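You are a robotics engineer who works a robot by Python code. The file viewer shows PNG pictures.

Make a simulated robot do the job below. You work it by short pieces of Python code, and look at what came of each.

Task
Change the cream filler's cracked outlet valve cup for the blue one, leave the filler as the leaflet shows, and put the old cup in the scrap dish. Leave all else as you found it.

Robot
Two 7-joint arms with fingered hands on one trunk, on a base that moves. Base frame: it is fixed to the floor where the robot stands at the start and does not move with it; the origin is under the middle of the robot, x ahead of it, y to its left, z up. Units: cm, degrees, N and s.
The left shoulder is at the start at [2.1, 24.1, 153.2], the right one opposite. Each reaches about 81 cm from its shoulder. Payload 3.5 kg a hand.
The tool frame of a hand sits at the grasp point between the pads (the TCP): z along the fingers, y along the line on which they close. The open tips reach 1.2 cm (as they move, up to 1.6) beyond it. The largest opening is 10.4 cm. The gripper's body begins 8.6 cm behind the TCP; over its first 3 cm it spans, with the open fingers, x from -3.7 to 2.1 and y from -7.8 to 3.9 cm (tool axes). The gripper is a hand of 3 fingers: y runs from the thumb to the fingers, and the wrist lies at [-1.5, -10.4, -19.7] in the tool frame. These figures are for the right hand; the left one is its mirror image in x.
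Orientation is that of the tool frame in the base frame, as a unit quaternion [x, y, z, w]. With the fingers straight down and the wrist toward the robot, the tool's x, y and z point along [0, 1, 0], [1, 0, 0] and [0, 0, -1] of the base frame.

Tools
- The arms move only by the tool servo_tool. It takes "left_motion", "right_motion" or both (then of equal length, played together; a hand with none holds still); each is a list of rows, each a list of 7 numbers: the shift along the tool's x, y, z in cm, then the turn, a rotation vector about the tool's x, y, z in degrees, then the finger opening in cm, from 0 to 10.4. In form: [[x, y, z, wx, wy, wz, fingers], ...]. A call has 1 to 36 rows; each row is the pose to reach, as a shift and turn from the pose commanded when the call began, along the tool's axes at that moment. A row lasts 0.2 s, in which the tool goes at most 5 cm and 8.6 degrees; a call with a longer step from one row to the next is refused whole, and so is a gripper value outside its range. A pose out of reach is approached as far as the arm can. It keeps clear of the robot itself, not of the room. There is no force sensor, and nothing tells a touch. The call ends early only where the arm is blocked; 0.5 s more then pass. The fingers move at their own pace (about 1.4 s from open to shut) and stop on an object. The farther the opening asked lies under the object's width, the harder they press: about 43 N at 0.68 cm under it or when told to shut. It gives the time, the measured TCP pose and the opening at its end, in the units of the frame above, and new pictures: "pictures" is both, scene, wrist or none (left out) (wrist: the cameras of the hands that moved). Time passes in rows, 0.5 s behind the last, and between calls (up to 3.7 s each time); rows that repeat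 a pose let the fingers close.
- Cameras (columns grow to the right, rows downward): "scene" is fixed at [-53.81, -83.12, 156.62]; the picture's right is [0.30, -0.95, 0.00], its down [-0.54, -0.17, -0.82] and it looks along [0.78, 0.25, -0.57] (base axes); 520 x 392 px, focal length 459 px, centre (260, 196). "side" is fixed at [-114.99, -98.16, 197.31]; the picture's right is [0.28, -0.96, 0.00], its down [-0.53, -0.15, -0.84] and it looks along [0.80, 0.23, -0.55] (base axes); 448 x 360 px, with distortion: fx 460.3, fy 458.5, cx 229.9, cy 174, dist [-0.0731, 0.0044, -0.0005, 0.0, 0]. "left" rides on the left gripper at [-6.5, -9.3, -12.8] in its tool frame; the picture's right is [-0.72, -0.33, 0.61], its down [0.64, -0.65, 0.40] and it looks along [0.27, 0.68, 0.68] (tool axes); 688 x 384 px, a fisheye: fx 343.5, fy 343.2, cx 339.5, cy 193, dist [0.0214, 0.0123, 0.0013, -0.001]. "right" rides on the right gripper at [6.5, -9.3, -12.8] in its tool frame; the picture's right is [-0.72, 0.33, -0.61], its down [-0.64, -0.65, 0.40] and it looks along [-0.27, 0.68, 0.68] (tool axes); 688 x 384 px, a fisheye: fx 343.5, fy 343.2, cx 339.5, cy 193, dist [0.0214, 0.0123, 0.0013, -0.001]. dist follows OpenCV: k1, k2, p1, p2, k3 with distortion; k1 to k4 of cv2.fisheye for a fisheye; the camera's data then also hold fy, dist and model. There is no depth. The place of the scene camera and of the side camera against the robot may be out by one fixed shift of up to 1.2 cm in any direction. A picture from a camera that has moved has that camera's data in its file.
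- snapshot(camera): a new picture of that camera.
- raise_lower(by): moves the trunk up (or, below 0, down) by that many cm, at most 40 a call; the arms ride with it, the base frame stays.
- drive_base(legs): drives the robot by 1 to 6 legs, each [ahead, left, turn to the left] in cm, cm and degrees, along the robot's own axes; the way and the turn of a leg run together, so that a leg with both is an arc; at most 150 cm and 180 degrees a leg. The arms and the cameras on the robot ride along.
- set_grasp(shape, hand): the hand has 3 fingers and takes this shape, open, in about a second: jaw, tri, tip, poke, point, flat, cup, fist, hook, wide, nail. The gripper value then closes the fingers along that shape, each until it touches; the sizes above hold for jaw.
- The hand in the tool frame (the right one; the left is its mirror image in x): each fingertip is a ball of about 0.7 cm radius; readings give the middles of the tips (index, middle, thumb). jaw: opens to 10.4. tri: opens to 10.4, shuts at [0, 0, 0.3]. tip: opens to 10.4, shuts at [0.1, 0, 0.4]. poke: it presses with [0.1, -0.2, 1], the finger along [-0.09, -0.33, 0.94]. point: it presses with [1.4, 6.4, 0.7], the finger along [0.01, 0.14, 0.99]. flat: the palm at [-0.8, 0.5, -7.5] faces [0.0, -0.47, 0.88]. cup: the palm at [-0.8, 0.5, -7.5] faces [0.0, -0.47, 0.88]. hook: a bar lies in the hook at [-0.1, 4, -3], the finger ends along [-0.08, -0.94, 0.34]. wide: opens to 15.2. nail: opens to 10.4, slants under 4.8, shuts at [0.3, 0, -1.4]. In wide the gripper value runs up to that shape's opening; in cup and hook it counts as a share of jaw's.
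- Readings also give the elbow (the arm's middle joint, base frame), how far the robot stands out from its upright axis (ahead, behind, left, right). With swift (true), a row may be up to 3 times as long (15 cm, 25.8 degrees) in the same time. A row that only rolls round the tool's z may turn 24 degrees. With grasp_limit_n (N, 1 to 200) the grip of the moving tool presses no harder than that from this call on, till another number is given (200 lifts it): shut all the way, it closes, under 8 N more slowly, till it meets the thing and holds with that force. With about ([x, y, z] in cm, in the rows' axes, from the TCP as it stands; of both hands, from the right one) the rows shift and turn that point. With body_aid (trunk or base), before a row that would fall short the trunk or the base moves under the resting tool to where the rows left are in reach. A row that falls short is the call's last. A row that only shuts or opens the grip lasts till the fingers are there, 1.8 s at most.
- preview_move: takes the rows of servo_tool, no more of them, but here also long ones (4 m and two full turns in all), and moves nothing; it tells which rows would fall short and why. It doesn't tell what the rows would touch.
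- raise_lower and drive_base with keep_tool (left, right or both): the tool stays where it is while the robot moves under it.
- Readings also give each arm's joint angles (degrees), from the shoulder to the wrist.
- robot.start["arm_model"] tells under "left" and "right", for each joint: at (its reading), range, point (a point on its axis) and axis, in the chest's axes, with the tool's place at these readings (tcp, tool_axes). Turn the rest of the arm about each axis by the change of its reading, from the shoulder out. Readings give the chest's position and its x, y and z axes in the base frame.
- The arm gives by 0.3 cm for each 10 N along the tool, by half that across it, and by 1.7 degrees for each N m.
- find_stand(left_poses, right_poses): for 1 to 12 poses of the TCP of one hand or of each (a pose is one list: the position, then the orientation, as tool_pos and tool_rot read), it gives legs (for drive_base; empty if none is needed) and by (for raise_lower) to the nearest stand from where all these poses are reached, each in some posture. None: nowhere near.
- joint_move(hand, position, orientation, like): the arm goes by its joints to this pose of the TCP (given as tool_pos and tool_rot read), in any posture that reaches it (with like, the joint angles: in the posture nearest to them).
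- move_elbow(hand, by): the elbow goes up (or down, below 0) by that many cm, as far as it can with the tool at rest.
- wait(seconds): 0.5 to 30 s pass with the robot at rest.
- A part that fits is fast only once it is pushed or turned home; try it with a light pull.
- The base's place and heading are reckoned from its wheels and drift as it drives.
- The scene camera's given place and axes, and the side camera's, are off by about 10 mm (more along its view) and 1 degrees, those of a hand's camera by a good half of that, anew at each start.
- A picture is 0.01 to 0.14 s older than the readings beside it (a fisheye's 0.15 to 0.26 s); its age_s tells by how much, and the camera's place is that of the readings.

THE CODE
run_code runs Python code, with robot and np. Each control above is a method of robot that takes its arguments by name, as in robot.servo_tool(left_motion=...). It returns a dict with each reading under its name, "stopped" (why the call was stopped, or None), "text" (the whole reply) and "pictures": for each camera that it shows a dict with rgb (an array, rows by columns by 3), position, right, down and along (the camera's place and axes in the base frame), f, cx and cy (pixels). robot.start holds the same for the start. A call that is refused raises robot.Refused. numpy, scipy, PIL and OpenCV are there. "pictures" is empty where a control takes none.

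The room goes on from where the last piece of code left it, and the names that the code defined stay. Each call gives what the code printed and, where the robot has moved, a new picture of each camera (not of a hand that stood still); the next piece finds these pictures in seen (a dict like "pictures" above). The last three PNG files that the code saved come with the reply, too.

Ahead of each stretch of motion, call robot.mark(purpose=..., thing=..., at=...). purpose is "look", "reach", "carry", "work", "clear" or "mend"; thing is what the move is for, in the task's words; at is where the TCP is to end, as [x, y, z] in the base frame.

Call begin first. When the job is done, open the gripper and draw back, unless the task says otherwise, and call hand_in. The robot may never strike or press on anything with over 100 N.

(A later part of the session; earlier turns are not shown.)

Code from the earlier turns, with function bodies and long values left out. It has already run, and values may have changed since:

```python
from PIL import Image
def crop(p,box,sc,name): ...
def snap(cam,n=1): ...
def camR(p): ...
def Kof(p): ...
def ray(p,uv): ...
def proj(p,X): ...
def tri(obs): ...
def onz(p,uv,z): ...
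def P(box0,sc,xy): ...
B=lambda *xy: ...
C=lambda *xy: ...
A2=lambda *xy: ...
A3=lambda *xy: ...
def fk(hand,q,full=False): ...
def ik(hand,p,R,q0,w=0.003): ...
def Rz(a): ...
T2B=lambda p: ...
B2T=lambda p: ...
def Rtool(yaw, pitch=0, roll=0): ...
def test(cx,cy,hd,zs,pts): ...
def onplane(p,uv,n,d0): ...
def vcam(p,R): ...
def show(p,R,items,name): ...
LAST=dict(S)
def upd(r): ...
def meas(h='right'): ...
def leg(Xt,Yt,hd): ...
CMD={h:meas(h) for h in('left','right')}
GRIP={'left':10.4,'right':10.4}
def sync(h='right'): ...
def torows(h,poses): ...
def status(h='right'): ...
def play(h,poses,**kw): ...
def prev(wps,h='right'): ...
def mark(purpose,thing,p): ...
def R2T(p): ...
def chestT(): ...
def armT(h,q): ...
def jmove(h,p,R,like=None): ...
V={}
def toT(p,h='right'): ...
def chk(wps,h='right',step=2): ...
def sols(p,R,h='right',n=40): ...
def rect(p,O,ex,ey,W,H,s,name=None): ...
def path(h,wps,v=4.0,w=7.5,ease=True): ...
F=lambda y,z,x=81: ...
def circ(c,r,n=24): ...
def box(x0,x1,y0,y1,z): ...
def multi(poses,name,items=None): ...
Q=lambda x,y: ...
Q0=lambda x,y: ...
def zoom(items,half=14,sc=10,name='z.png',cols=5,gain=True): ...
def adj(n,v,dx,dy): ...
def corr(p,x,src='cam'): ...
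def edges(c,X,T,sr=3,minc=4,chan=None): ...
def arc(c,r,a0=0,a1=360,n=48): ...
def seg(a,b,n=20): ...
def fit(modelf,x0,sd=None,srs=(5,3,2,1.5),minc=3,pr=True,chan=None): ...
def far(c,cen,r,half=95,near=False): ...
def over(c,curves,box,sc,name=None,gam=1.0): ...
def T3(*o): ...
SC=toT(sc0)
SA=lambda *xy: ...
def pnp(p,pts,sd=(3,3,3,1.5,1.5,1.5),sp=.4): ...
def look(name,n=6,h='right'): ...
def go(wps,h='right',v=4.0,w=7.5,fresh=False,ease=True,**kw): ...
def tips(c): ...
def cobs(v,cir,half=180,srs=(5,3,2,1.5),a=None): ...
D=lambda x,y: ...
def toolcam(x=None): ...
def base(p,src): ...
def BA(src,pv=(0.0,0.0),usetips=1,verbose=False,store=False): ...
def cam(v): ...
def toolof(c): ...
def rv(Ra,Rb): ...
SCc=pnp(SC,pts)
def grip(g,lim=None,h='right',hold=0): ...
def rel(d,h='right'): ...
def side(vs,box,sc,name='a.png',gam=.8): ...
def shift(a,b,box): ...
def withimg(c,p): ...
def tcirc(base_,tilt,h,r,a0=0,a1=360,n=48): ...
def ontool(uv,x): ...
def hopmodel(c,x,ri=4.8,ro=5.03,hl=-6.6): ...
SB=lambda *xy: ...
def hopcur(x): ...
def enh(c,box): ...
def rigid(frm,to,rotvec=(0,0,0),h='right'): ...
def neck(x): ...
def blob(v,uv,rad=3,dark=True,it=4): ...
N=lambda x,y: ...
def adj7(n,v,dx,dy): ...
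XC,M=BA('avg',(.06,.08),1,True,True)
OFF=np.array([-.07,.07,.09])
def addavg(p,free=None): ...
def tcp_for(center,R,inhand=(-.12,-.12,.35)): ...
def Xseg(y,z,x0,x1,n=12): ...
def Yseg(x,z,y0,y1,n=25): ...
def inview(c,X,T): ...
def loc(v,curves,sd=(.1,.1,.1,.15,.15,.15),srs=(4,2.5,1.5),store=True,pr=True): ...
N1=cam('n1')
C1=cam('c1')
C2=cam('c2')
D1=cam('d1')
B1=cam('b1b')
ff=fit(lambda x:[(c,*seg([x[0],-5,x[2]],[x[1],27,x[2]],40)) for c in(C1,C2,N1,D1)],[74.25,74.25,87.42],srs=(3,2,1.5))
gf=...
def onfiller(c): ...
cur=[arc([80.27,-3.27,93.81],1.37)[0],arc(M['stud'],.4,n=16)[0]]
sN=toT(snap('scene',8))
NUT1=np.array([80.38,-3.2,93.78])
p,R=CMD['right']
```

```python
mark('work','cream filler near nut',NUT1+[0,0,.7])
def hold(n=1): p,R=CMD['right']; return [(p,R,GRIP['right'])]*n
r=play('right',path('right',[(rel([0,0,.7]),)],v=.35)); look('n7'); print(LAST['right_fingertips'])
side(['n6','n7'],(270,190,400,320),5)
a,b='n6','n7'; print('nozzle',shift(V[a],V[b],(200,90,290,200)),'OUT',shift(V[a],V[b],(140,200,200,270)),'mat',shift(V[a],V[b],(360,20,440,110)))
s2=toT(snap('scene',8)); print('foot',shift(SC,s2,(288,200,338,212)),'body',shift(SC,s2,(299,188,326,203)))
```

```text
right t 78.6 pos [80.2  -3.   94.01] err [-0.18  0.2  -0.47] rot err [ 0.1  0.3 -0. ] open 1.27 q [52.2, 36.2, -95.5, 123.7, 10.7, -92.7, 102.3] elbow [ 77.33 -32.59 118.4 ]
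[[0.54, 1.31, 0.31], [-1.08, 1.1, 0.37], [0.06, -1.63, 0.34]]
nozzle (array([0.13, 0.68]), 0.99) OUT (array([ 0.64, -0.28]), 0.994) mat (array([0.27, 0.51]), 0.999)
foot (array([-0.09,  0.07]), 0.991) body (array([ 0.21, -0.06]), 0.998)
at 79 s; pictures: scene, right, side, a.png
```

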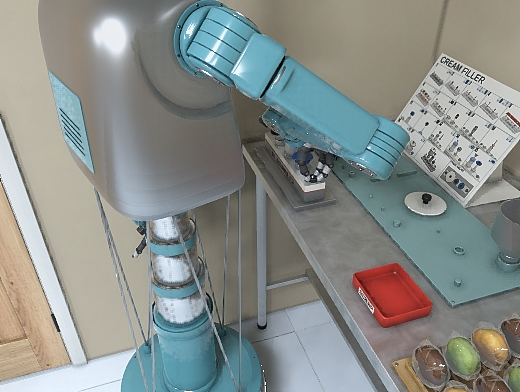

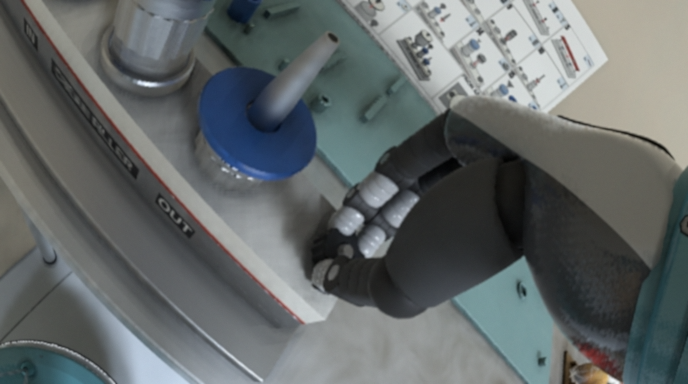

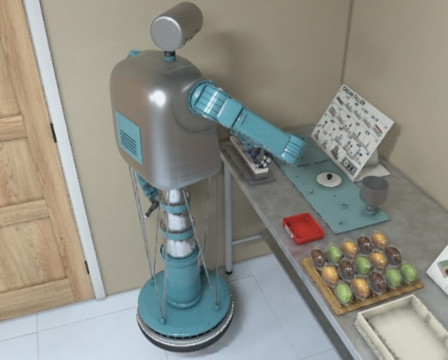

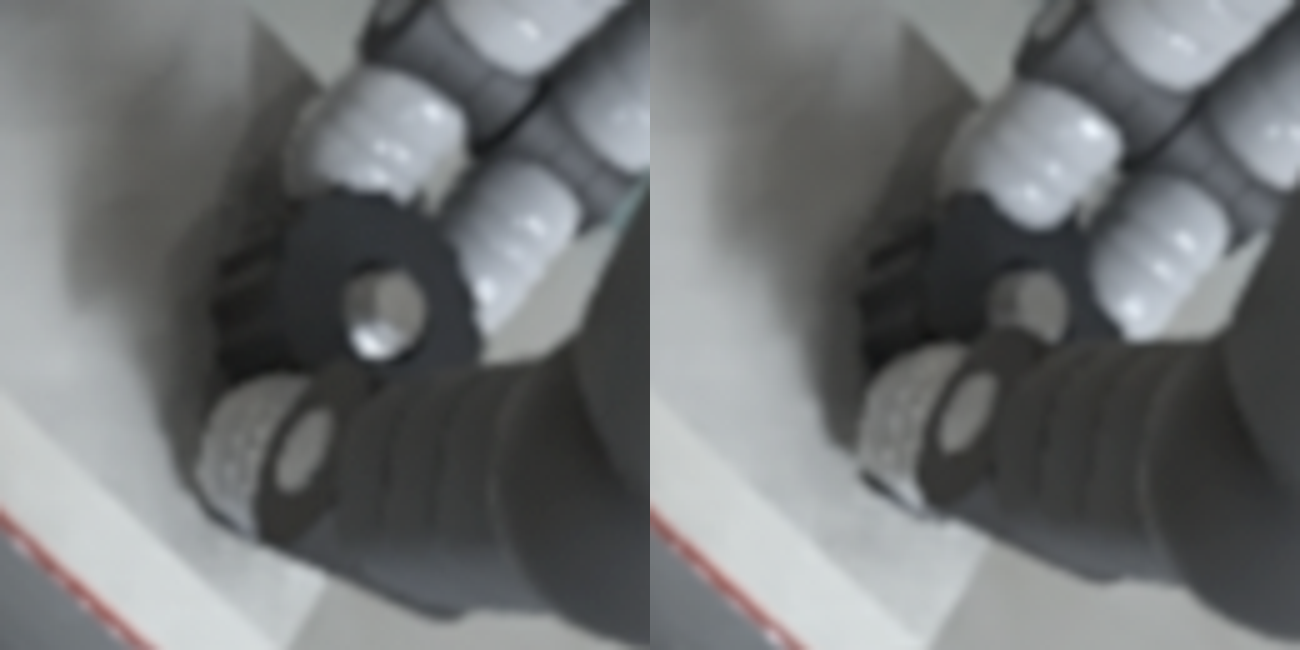

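```python
def twist(axis,ang,dz=0,step=10,g=None,h='right'):
    p,R=CMD[h]; n=max(1,int(np.ceil(abs(ang)/step))); fr=np.r_[np.arange(1,n+1)/n]; ax=np.array([axis[0],axis[1],0.]); out=[]
    for f in fr:
        Rr=Rz(ang*f); out.append((Rr@(p-ax)+ax+[0,0,dz*f],Rr@R,GRIP[h] if g is None else g))
    return out
AX1=np.array([80.27,-3.27,0])-OFF
r=go([(NUT1+[0,0,.1],)],v=.35); look('n8',4); print(LAST['right_fingertips'])
ps=twist(AX1,24,0,8); r=play('right',ps+[ps[-1]]); look('n9'); print(LAST['right_fingertips'])
side(['n8','n9'],(270,190,400,320),5,gam=.55)
```

```text
right t 79.7 pos [80.25 -3.   93.78] err [-0.13  0.2  -0.1 ] rot err [0.4 0.  0.1] open 1.31 q [51.9, 36.4, -95.5, 123.4, 10.3, -92.1, 102.3] elbow [ 77.04 -32.69 118.06]
[[0.54, 1.31, 0.31], [-1.04, 1.08, 0.24], [0.06, -1.63, 0.34]]
right t 80.8 pos [80.11 -3.04 93.87] err [-0.21  0.16 -0.01] rot err [ 0.   0.3 -0.2] open 1.32 q [57.7, 44.2, -101.2, 125.3, 10.7, -71.0, 85.5] elbow [ 77.87 -36.22 121.17]
[[0.59, 1.35, 0.27], [-1.04, 1.08, 0.24], [0.01, -1.61, 0.21]]
at 81 s; pictures: scene, right, side, a.png
```

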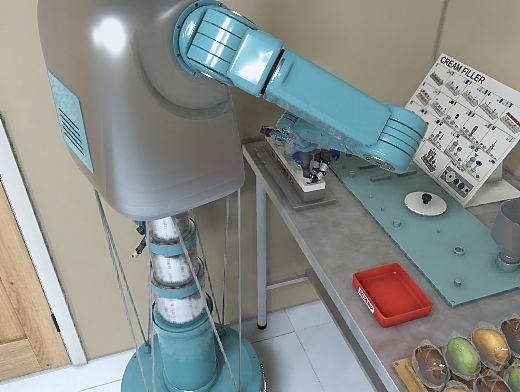

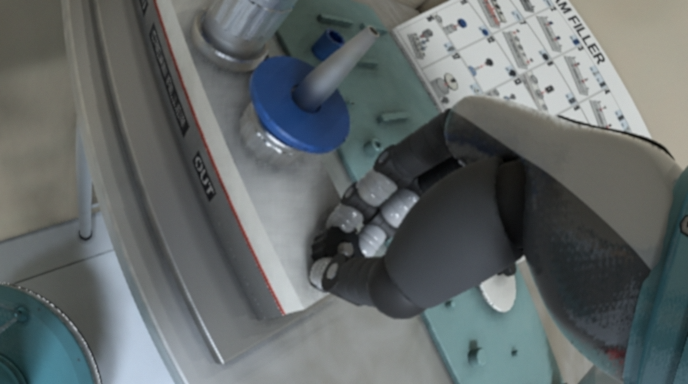

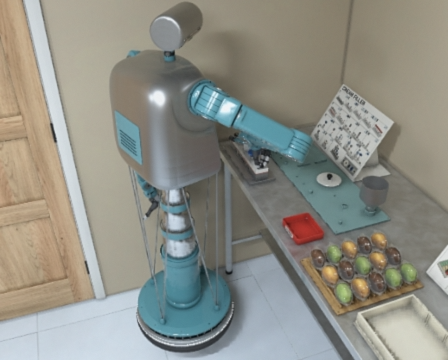

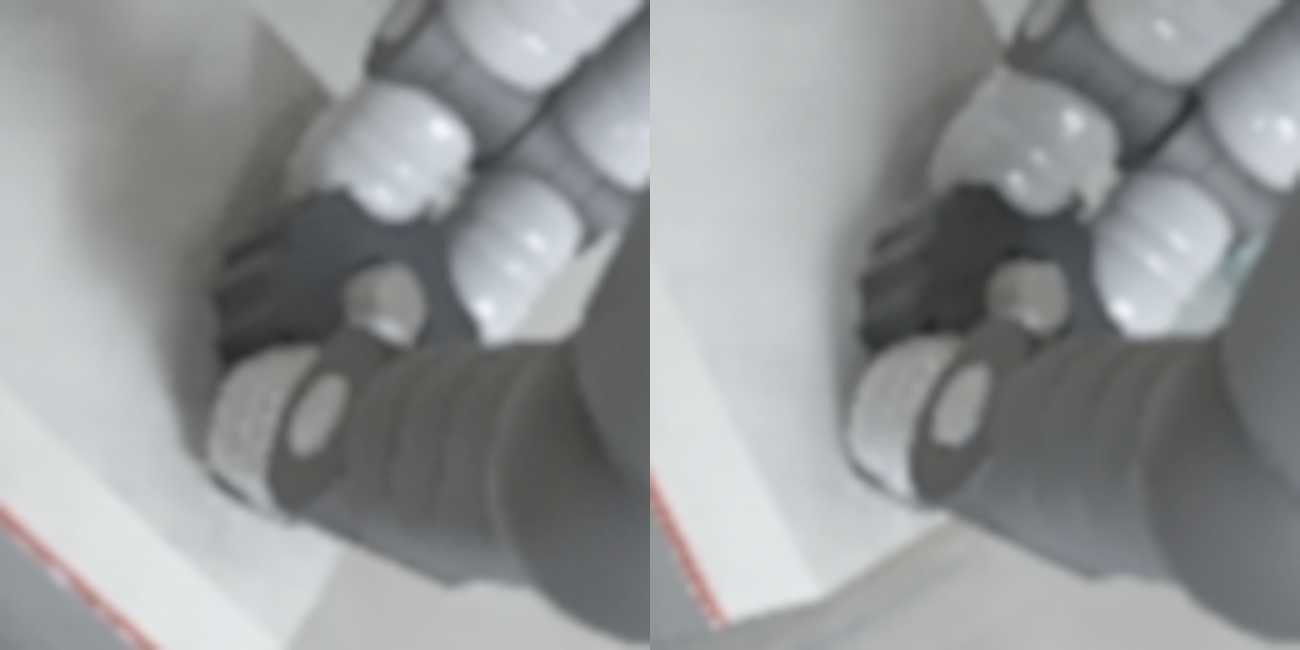

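```python
ps=twist(AX1,34,.25,8.5); r=play('right',ps+[ps[-1]]); look('n10'); print(LAST['right_fingertips'])
side(['n9','n10'],(290,205,380,295),8,gam=.5)
```

```text
right t 81.9 pos [79.92 -3.19 93.97] err [-0.32  0.04 -0.16] rot err [ 0.1  0.4 -0.3] open 1.32 q [70.0, 49.9, -111.3, 120.8, 24.0, -38.9, 53.7] elbow [ 79.05 -38.51 126.32]
[[0.59, 1.35, 0.27], [-1.12, 1.21, 0.36], [-0.08, -1.48, 0.17]]
at 82 s; pictures: scene, right, side, a.png
```

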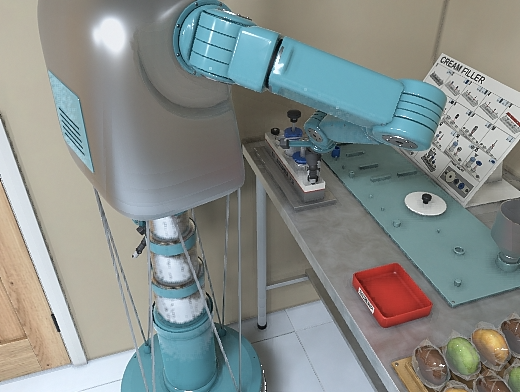

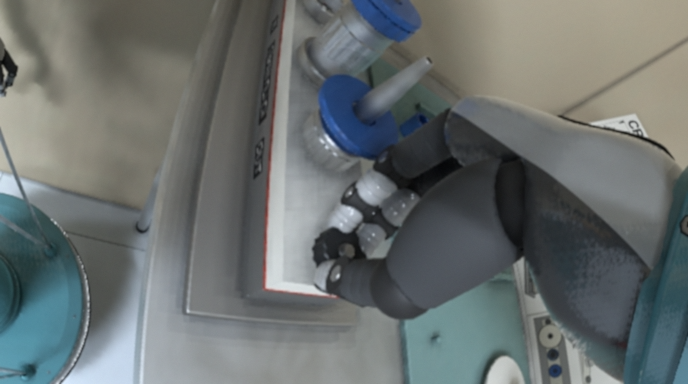

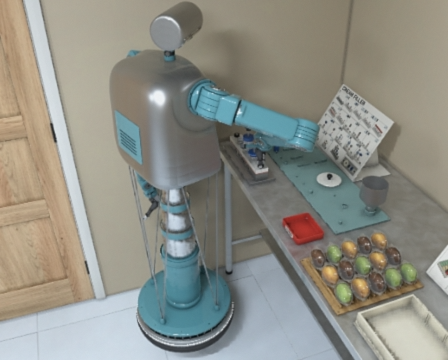

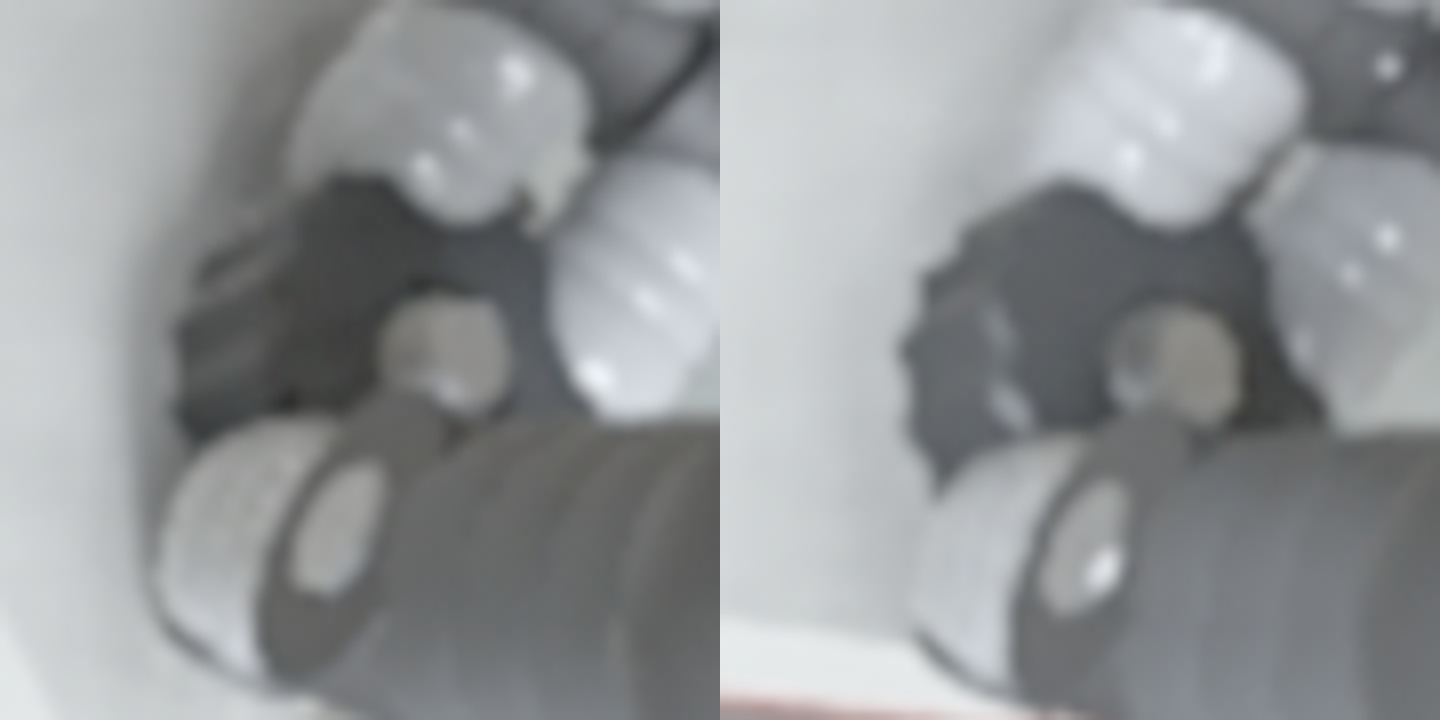

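```python
ps=twist(AX1,42,.1,10.5)
c,A_=chestT(); q=np.array(LAST['right_joint angles'])
for p,R,g in ps: q,e=ik('right',A_.T@(p-c),A_.T@R,q,.01); print(q.round(),e.round(2))
r=play('right',ps+[ps[-1]]); look('n11'); print(LAST['right_fingertips'])
side(['n10','n11'],(290,205,380,295),8,gam=.5)
```

```text
[  78.   48. -119.  118.   32.  -29.   42.] 0.02
[  89.   43. -132.  114.   40.  -17.   34.] 0.02
[  98.   35. -144.  110.   54.   -4.   19.] 0.13
[  83.   44. -121.  106.  100.  -24.  -43.] 0.1
right t 84.0 pos [80.02 -3.18 94.  ] err [-0.18  0.14 -0.23] rot err [ 0.2  0.1 -0.3] open 1.33 q [53.9, 48.9, -83.2, 106.7, 83.7, -45.4, -41.8] elbow [ 76.75 -38.49 121.89]
[[0.59, 1.35, 0.27], [-1.12, 1.21, 0.36], [-0.08, -1.48, 0.17]]
at 84 s; pictures: scene, right, side, a.png
```

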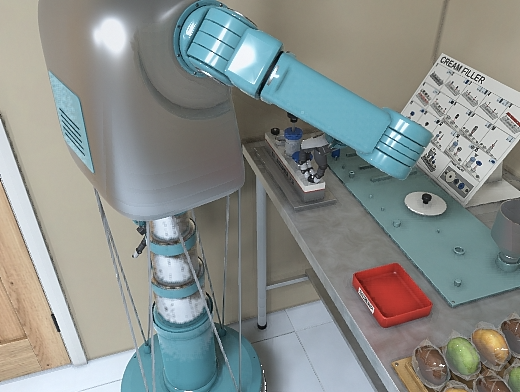

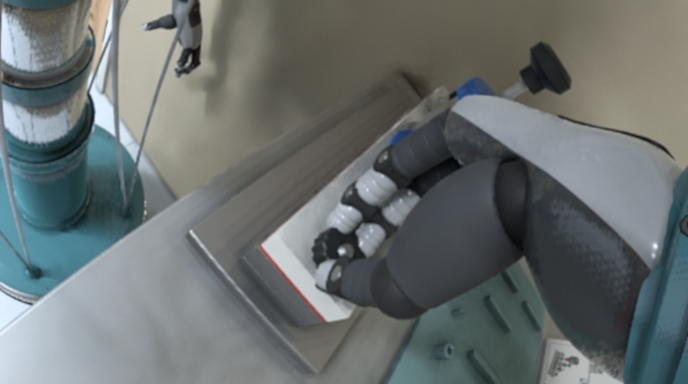

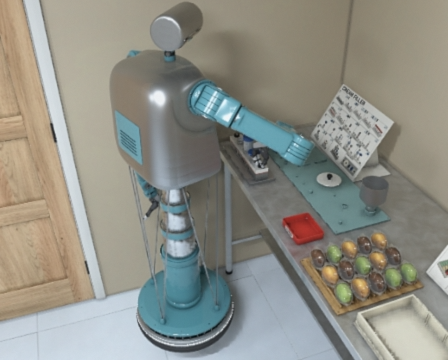

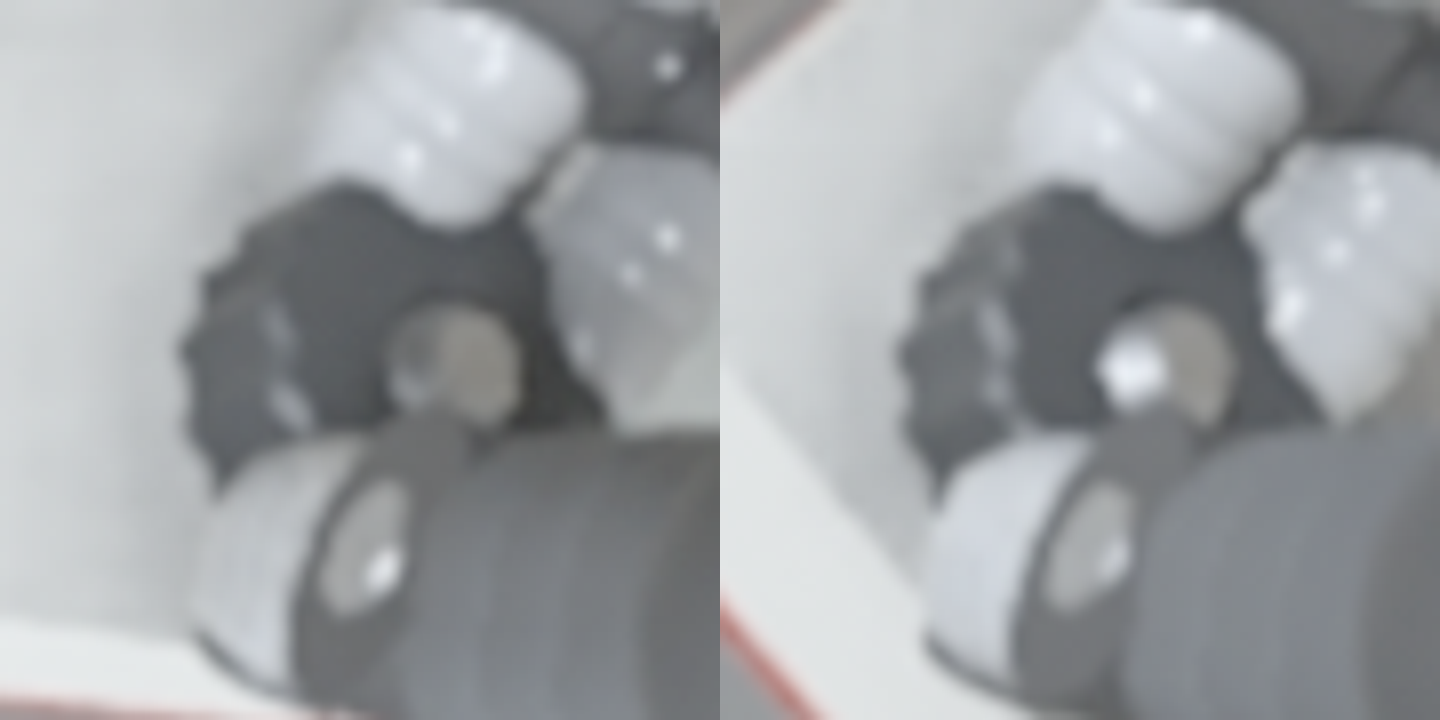

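```python
tc=toolcam()
def ontool(uv,x,c=None,tR=None):
    if c is None: o,d=tc['position'],ray(tc,uv)
    else: t,R=tR; o,d=R.T@(c['position']-t),R.T@ray(c,uv)
    return (o+d*(x-o[0])/d[0]).round(1)
tR=toolof(cam('f1'))
print('middle DIP',ontool(P((380,160),12,(733,428)),-1.8,SCc,tR),'PIP',ontool(P((380,160),12,(820,313)),-1.8,SCc,tR),'tip',ontool(P((380,160),12,(650,455)),-1.1,SCc,tR))
print('index DIP',ontool((349,191),1.25),'PIP',ontool((381,156),1.3))
print('open5: DIP',ontool((360,171),1.25),'PIP',ontool((391,142),1.3))
Image.fromarray(np.hstack([over(V[v],[],(290,120,440,310),4,None,.6) for v in('n11','n5','n1')])).save('a.png')
# stud top against the nut, in the hand's frame
for v in('n6','n8','n9','n10','n11'):
    g=V[v]['rgb'].astype(float); row=g[248:252].mean(0); rr_=row[345:362,0]; d=np.diff(rr_); i=d.argmin(); sub=.5*(d[i-1]-d[i+1])/(d[i-1]-2*d[i]+d[i+1])
    l=row[305:320,0]; dl=np.diff(l); j=dl.argmin(); sl=.5*(dl[j-1]-dl[j+1])/(dl[j-1]-2*dl[j]+dl[j+1]); print(v,round(345+i+sub,2),round(305+j+sl,2),round(40+i+sub-j-sl,2))
```

```text
middle DIP [-1.8  2.8 -0.5] PIP [-1.8  4.4 -3. ] tip [-1.1  1.4  0.3]
index DIP [ 1.2  2.8 -0.6] PIP [ 1.3  4.3 -2.5]
open5: DIP [ 1.2  4.4 -0.8] PIP [ 1.3  5.3 -3. ]
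n6 353.66 310.94 42.71
n8 353.63 311.15 42.48
n9 352.24 311.0 41.24
n10 353.62 311.37 42.25
n11 345.25 311.11 34.14
at 84 s; pictures: a.png
```

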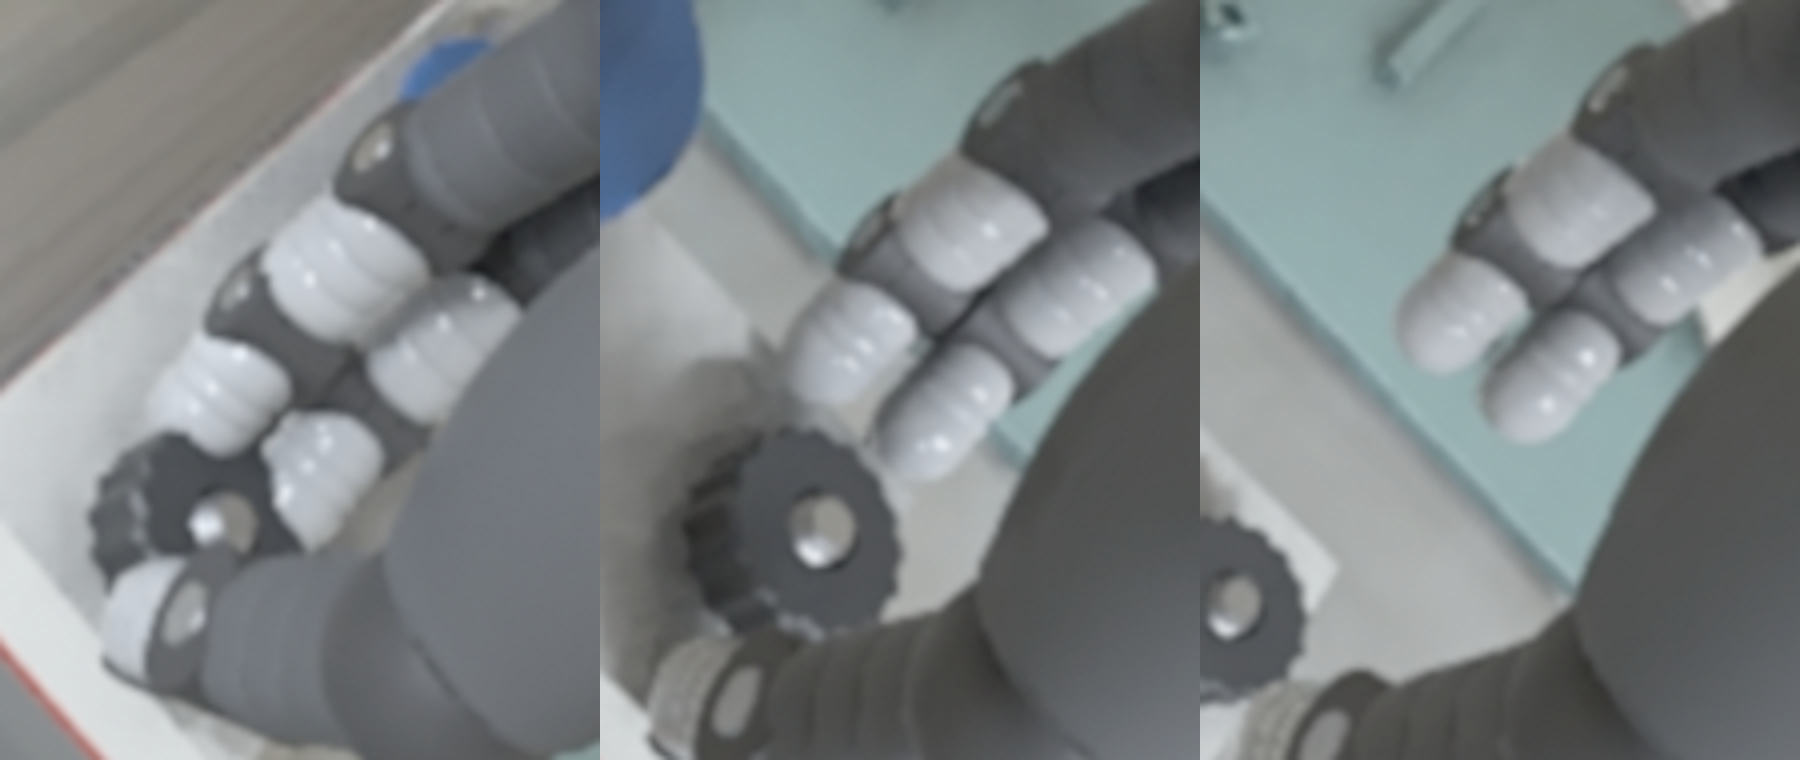

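```python
def yawof(R): return np.degrees(np.arctan2(R[1,1],R[0,1]))
ps=twist(AX1,32,.05,8)
print(robot.preview_move(right_motion=torows('right',ps))['text'])
r=play('right',ps+[ps[-1]]); look('n12'); print(LAST['right_fingertips'],yawof(CMD['right'][1]))
side(['n11','n12'],(290,205,380,295),8,gam=.5)
```

```text
every row is in reach
right fingertips at the last pose, as now bent (base frame): [[44.1, -65.2, 94.1], [45.8, -65.4, 94.0], [44.6, -68.1, 94.2]]
right t 85.2 pos [80.1  -3.28 94.02] err [-0.11  0.13 -0.26] rot err [ 0.   0.6 -0.2] open 1.31 q [57.7, 39.6, -82.4, 92.8, 100.4, -65.8, -79.2] elbow [ 78.5  -33.92 121.15]
[[0.59, 1.35, 0.27], [-1.12, 1.21, 0.36], [-0.08, -1.48, 0.17]] 140.0
at 85 s; pictures: scene, right, side, a.png
```

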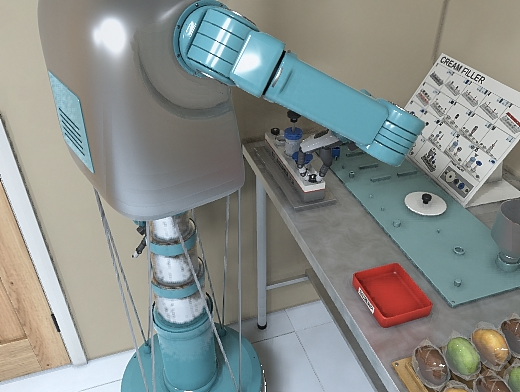

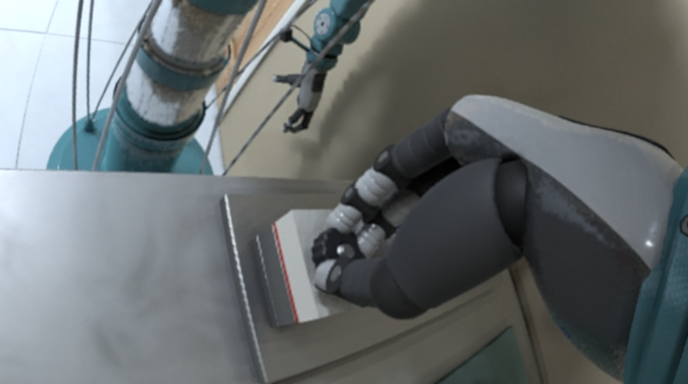

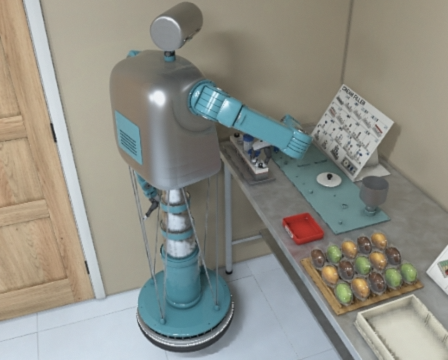

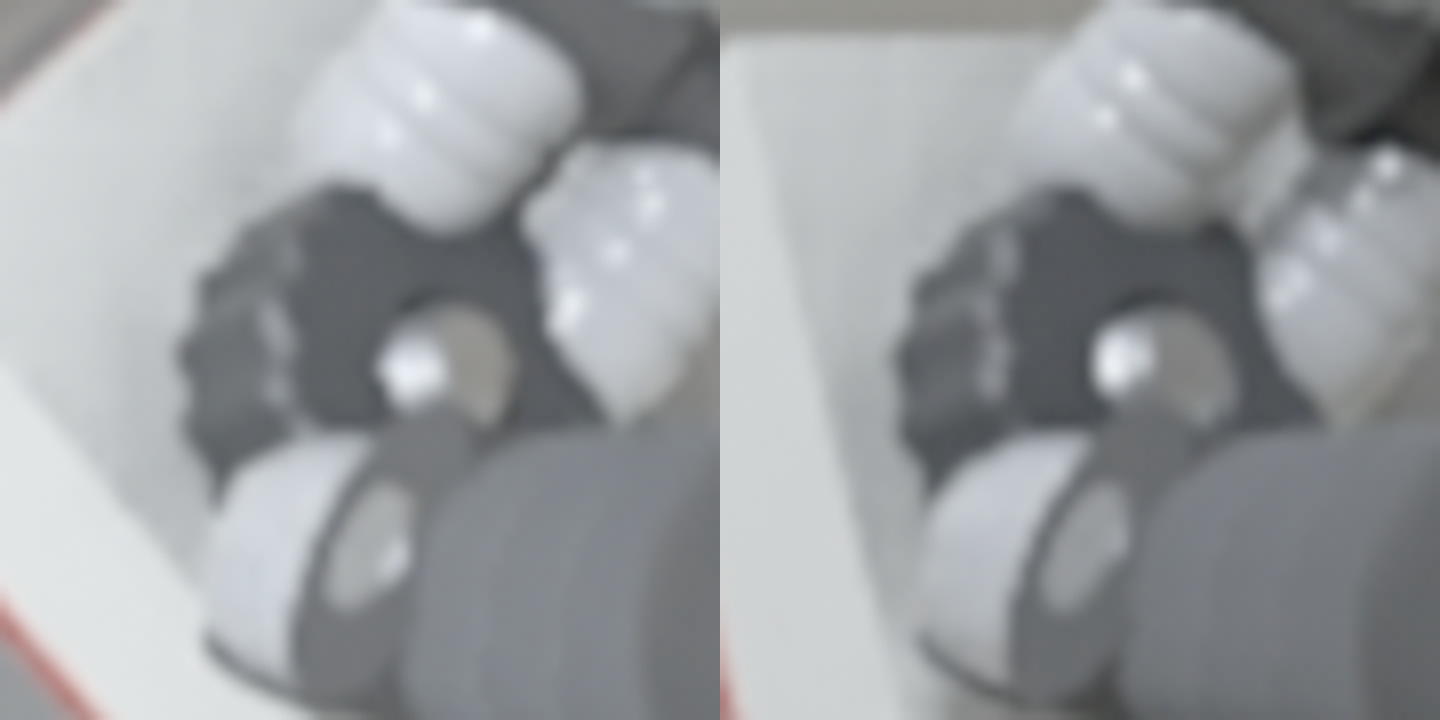

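```python
ps=twist(AX1,80,0,8)
print(robot.preview_move(right_motion=torows('right',ps))['text'])
c,A_=chestT(); q=np.array(LAST['right_joint angles'])
for p,R,g in ps: q,e=ik('right',A_.T@(p-c),A_.T@R,q,.01); pts=armT('right',q)[2]; print(round(yawof(R)),q.round(),e.round(2),pts[3].round(),pts[5].round())
```

```text
every row is in reach
right fingertips at the last pose, as now bent (base frame): [[43.2, -67.0, 94.1], [43.7, -65.4, 94.0], [46.1, -67.0, 94.2]]
148 [ 59.  37. -83.  90. 101. -71. -86.] 0.0 [ 79. -33. 121.] [ 90.  -8. 114.]
156 [ 60.  35. -84.  87. 102. -76. -93.] 0.0 [ 80. -31. 121.] [ 90.  -6. 114.]
164 [ 62.  32. -85.  85. 103. -80. -99.] 0.0 [ 80. -30. 122.] [ 91.  -5. 114.]
172 [  63.   29.  -86.   82.  102.  -84. -105.] 0.0 [ 81. -28. 122.] [ 91.  -3. 114.]
180 [  64.   27.  -87.   80.  102.  -88. -111.] 0.0 [ 81. -27. 122.] [ 91.  -2. 114.]
-172 [  65.   25.  -89.   79.  101.  -92. -117.] 0.0 [ 81. -26. 122.] [ 90.  -1. 114.]
-164 [  66.   22.  -90.   78.  100.  -95. -122.] 0.0 [ 81. -24. 122.] [ 90.   1. 114.]
-156 [  67.   20.  -92.   77.   98.  -97. -128.] 0.0 [ 81. -23. 122.] [ 89.   2. 114.]
-148 [  68.   19.  -94.   77.   96.  -99. -133.] 0.0 [ 81. -22. 123.] [ 88.   3. 114.]
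-140 [  68.   17.  -95.   77.   94. -101. -139.] 0.0 [ 81. -21. 123.] [ 87.   4. 114.]
at 85 s; pictures: scene, side
```

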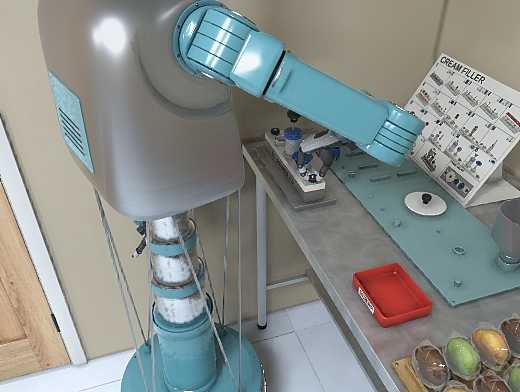

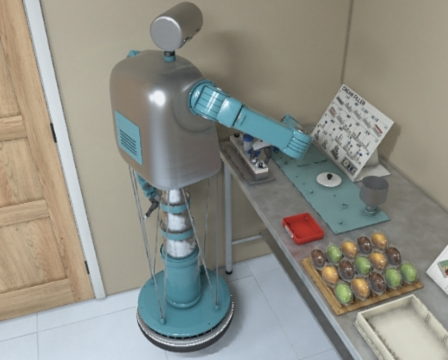

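```python
ps=twist(AX1,75,0.05,15)
try: r=play('right',ps+[ps[-1]])
except robot.Refused as e:
    print('refused',e); ps=twist(AX1,75,0.05,8.4); r=play('right',ps+[ps[-1]])
look('n13'); print(LAST['right_fingertips'],yawof(CMD['right'][1]))
side(['n12','n13'],(290,205,380,295),8,gam=.5)
```

```text
right t 86.5 pos [80.19 -3.39 94.01] err [-0.18  0.09 -0.32] rot err [ 0.3  0.2 -0. ] open 1.32 q [67.5, 17.7, -94.4, 76.3, 95.4, -99.8, -135.8] elbow [ 81.13 -21.79 122.68]
[[0.59, 1.35, 0.27], [-1.12, 1.21, 0.36], [-0.08, -1.48, 0.17]] -145.0
at 87 s; pictures: scene, right, side, a.png
```

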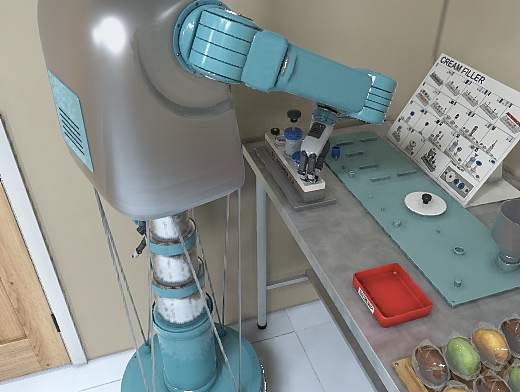

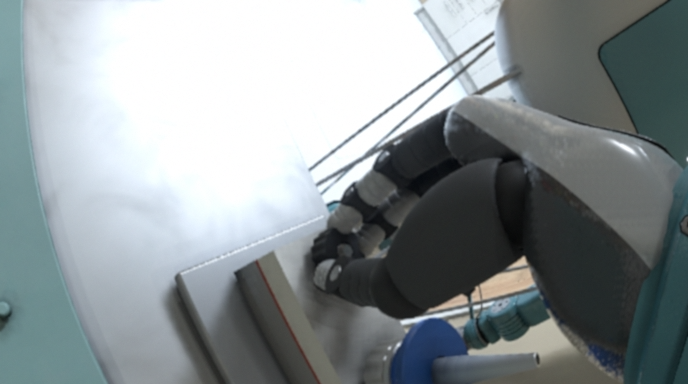

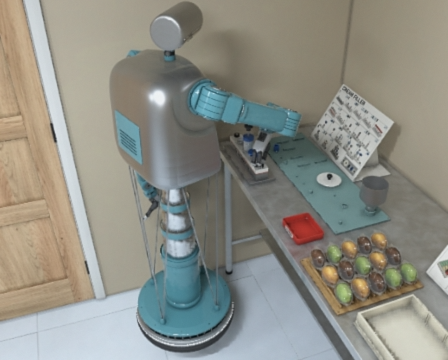

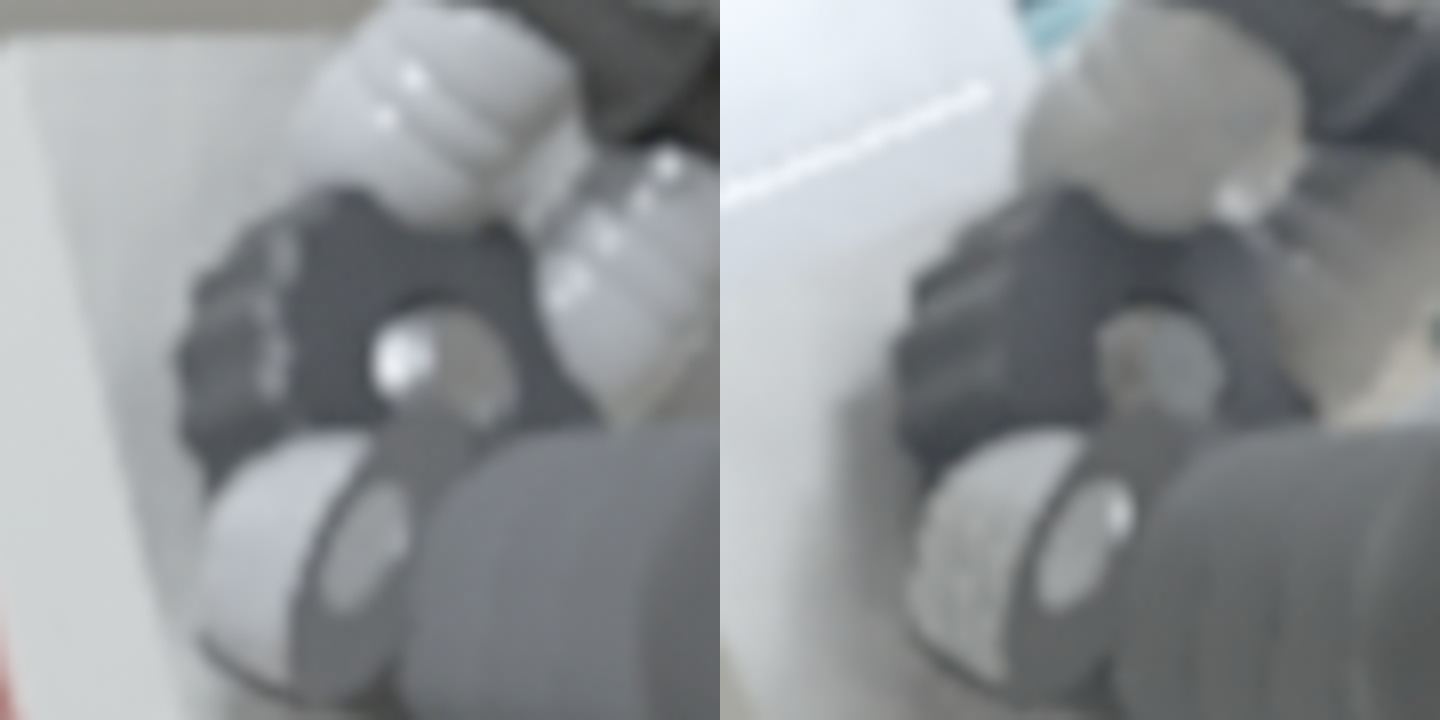

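```python
def nutpose(ax,yaw,z,pitch=0):
    R=Rtool(yaw,pitch); p=np.array([ax[0],ax[1],z])-R@np.array([-.13,-.03,0]); p[2]=z; return p,R
def back(ax,y0,y1,z0,z1,lift=1.9,g=3.0,g1=3.8,step=17,pitch0=0,pitch1=0):
    n=int(np.ceil(abs(y1-y0)/step)); out=[(*nutpose(ax,y0,z0,pitch0),GRIP['right']),(*nutpose(ax,y0,z0,pitch0),g),(*nutpose(ax,y0,z0+lift*.7,pitch0),g)]
    for i in range(1,n+1):
        f=i/n; y=y0+(y1-y0)*f; out.append((*nutpose(ax,y,z0+lift,pitch0+(pitch1-pitch0)*f),g if i<n-2 else g1))
    out+=[(*nutpose(ax,y1,z1+lift*k,pitch1),g1) for k in(.45,.08,0)]
    return out
ps=back(AX1,215,8,93.95,93.85)
try: r=play('right',ps)
except robot.Refused as e: print('refused',e); r=play('right',ps,swift=True)
look('n14'); print(LAST['right_fingertips'])
side(['n5','n14'],(290,205,380,295),8,gam=.5)
```

```text
refused row 4 steps farther than a row can; nothing moved
right t 91.4 pos [80.1  -3.17 94.04] err [-0.25  0.04  0.19] rot err [ 0.2  0.2 -0. ] open 3.58 q [26.5, 33.3, -67.4, 123.7, -1.3, -94.2, 79.8] elbow [ 69.46 -34.25 111.12]
[[0.58, 2.59, 0.39], [-1.14, 2.57, 0.37], [-0.06, -2.68, 0.3]]
at 91 s; pictures: scene, right, side, a.png
```

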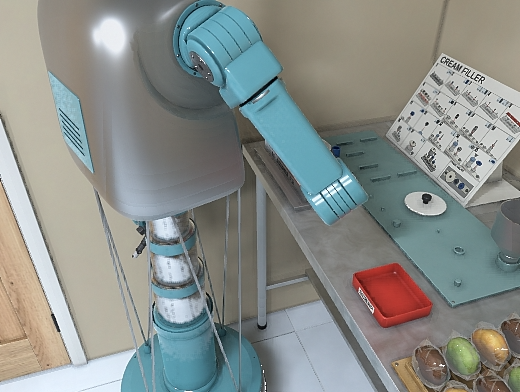

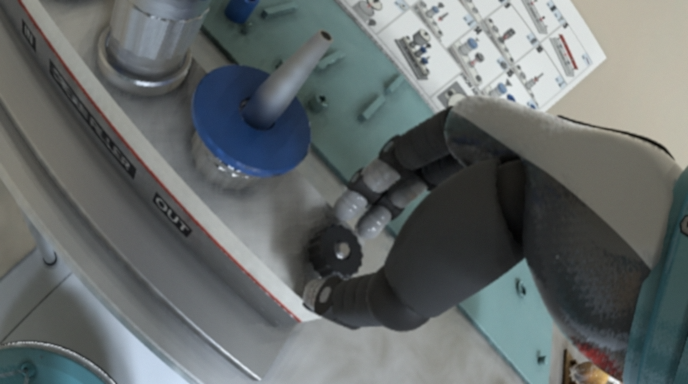

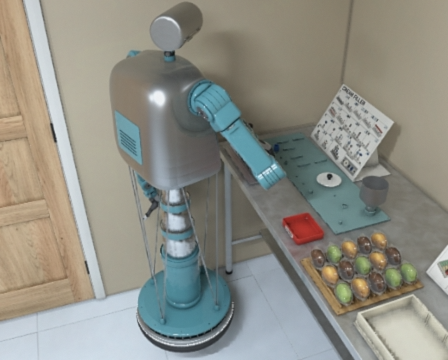

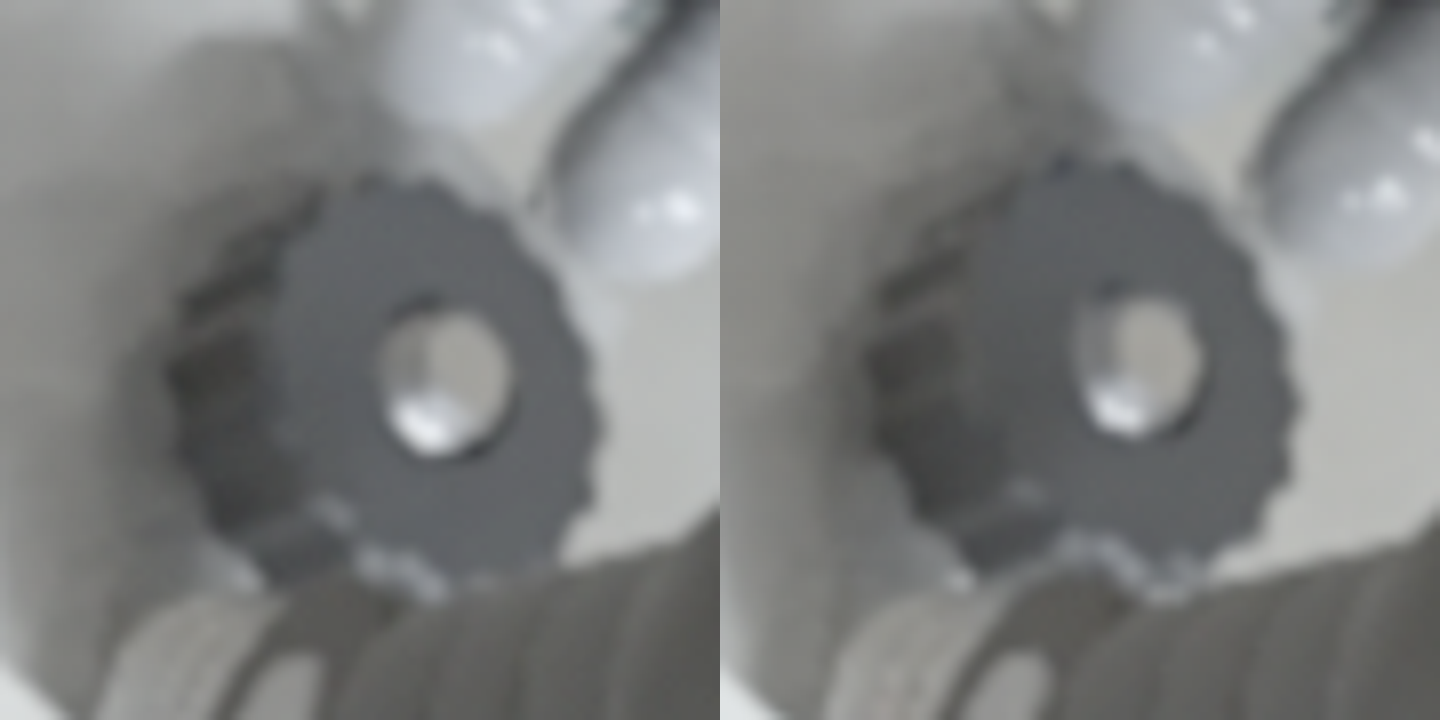

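```python
def stroke(ax,y0,y1,z0,dz,pitch=0,step=15,g=0):
    n=int(np.ceil(abs(y1-y0)/step)); fr=np.r_[.5,np.arange(1.5,n),n-.12,n]/n
    return [(*nutpose(ax,y0+(y1-y0)*f,z0+dz*min(1,f*2.5),pitch*min(1,f*3)),g) for f in fr]
TURN1=207
p,R=CMD['right']
r=play('right',[(p,R,0)],grasp_limit_n=18); print(LAST['right_fingertips'])
r=play('right',stroke(AX1,8,215,93.85,.4,4),swift=True); TURN1+=207; look('n15'); print(LAST['right_fingertips'])
side(['n13','n15'],(290,205,380,295),8,gam=.5)
```

```text
right t 92.5 pos [80.42 -3.03 93.94] err [0.07 0.17 0.09] rot err [ 0.2  0.2 -0. ] open 2.02 q [26.6, 33.3, -67.4, 123.7, -1.2, -94.2, 79.7] elbow [ 69.73 -34.38 111.3 ]
[[0.63, 1.57, 0.43], [-1.13, 1.4, 0.51], [0.08, -2.03, 0.33]]
right t 96.0 pos [80.23 -3.29 94.27] err [-0.16  0.17  0.02] rot err [ 0.2  0.3 -0.1] open 1.71 q [72.3, 14.5, -102.3, 70.7, 104.3, -98.5, -139.2] elbow [ 81.69 -19.98 124.01]
[[0.63, 1.57, 0.43], [-1.07, 1.54, 0.44], [-0.01, -1.86, 0.3]]
at 96 s; pictures: scene, right, side, a.png
```

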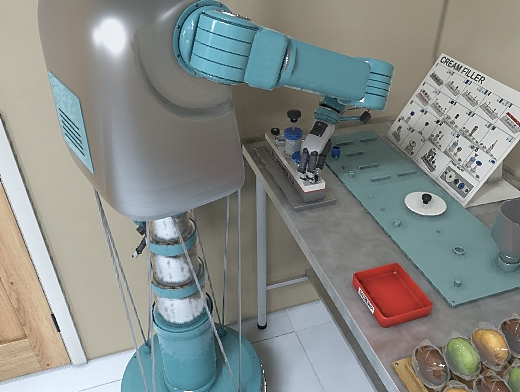

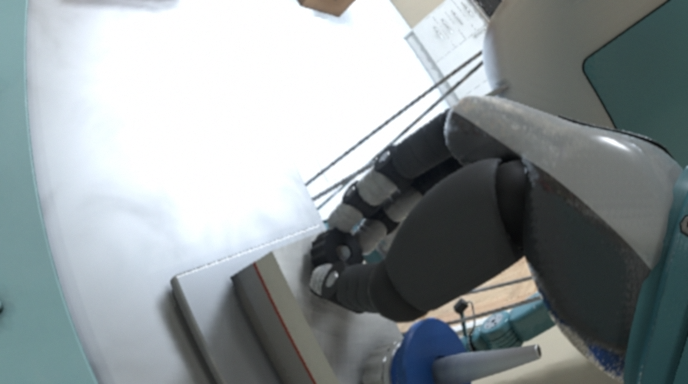

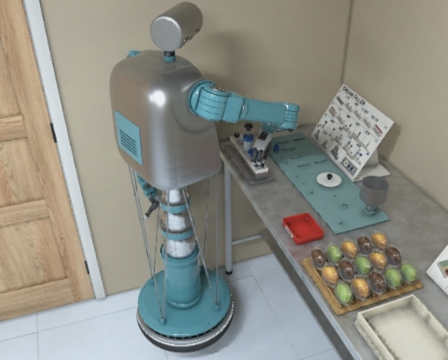

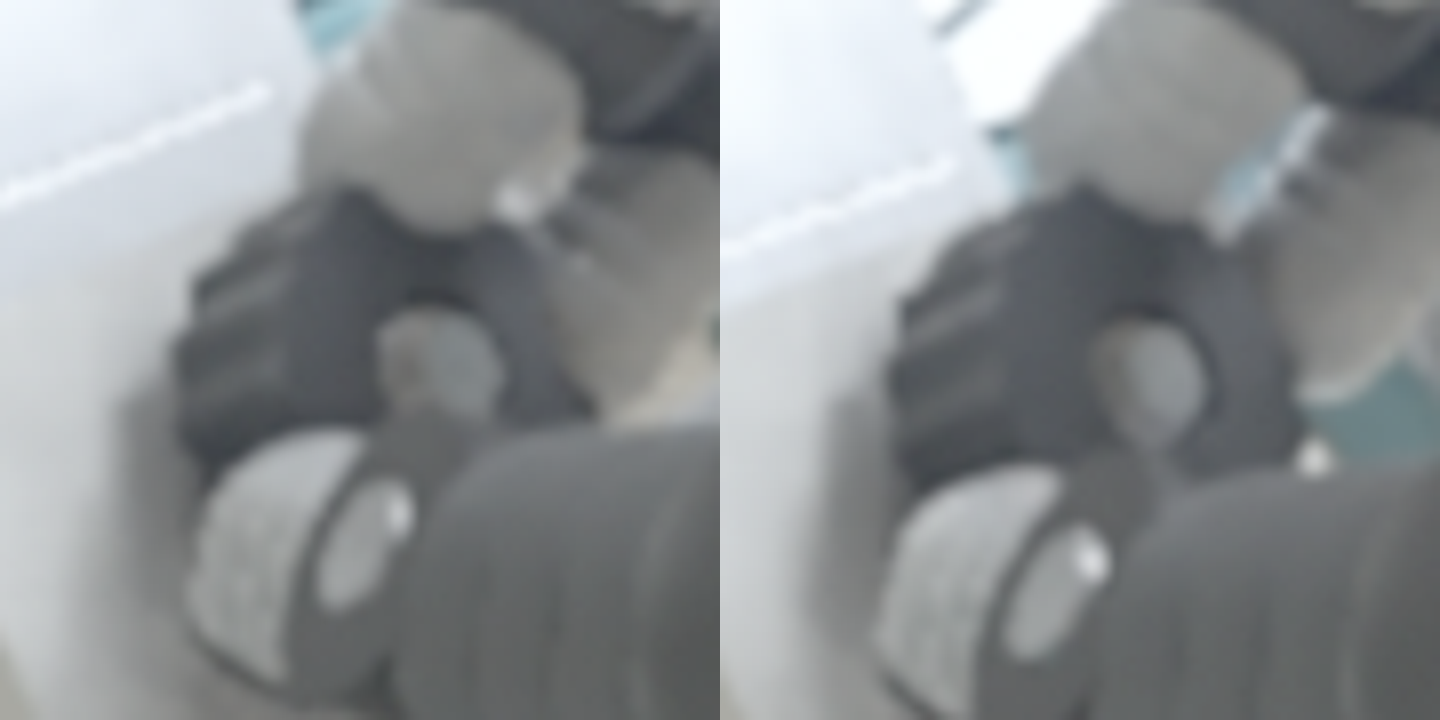

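```python
r=go([(rel([0,0,.3]),)],v=.5); look('n16'); print(LAST['right_fingertips'])
side(['n15','n16'],(290,205,380,295),8,gam=.5)
print(shift(V['n15'],V['n16'],(170,250,280,340)))
```

```text
right t 96.7 pos [80.25 -3.34 94.32] err [-0.14  0.12 -0.23] rot err [ 0.2  0.3 -0.1] open 1.64 q [72.3, 14.6, -102.3, 70.9, 104.3, -98.5, -139.1] elbow [ 81.69 -20.3  124.45]
[[0.5, 1.49, 0.42], [-1.17, 1.57, 0.5], [-0.12, -1.91, 0.24]]
(array([ 0.05, -1.05]), 0.997)
at 97 s; pictures: scene, side, a.png
```

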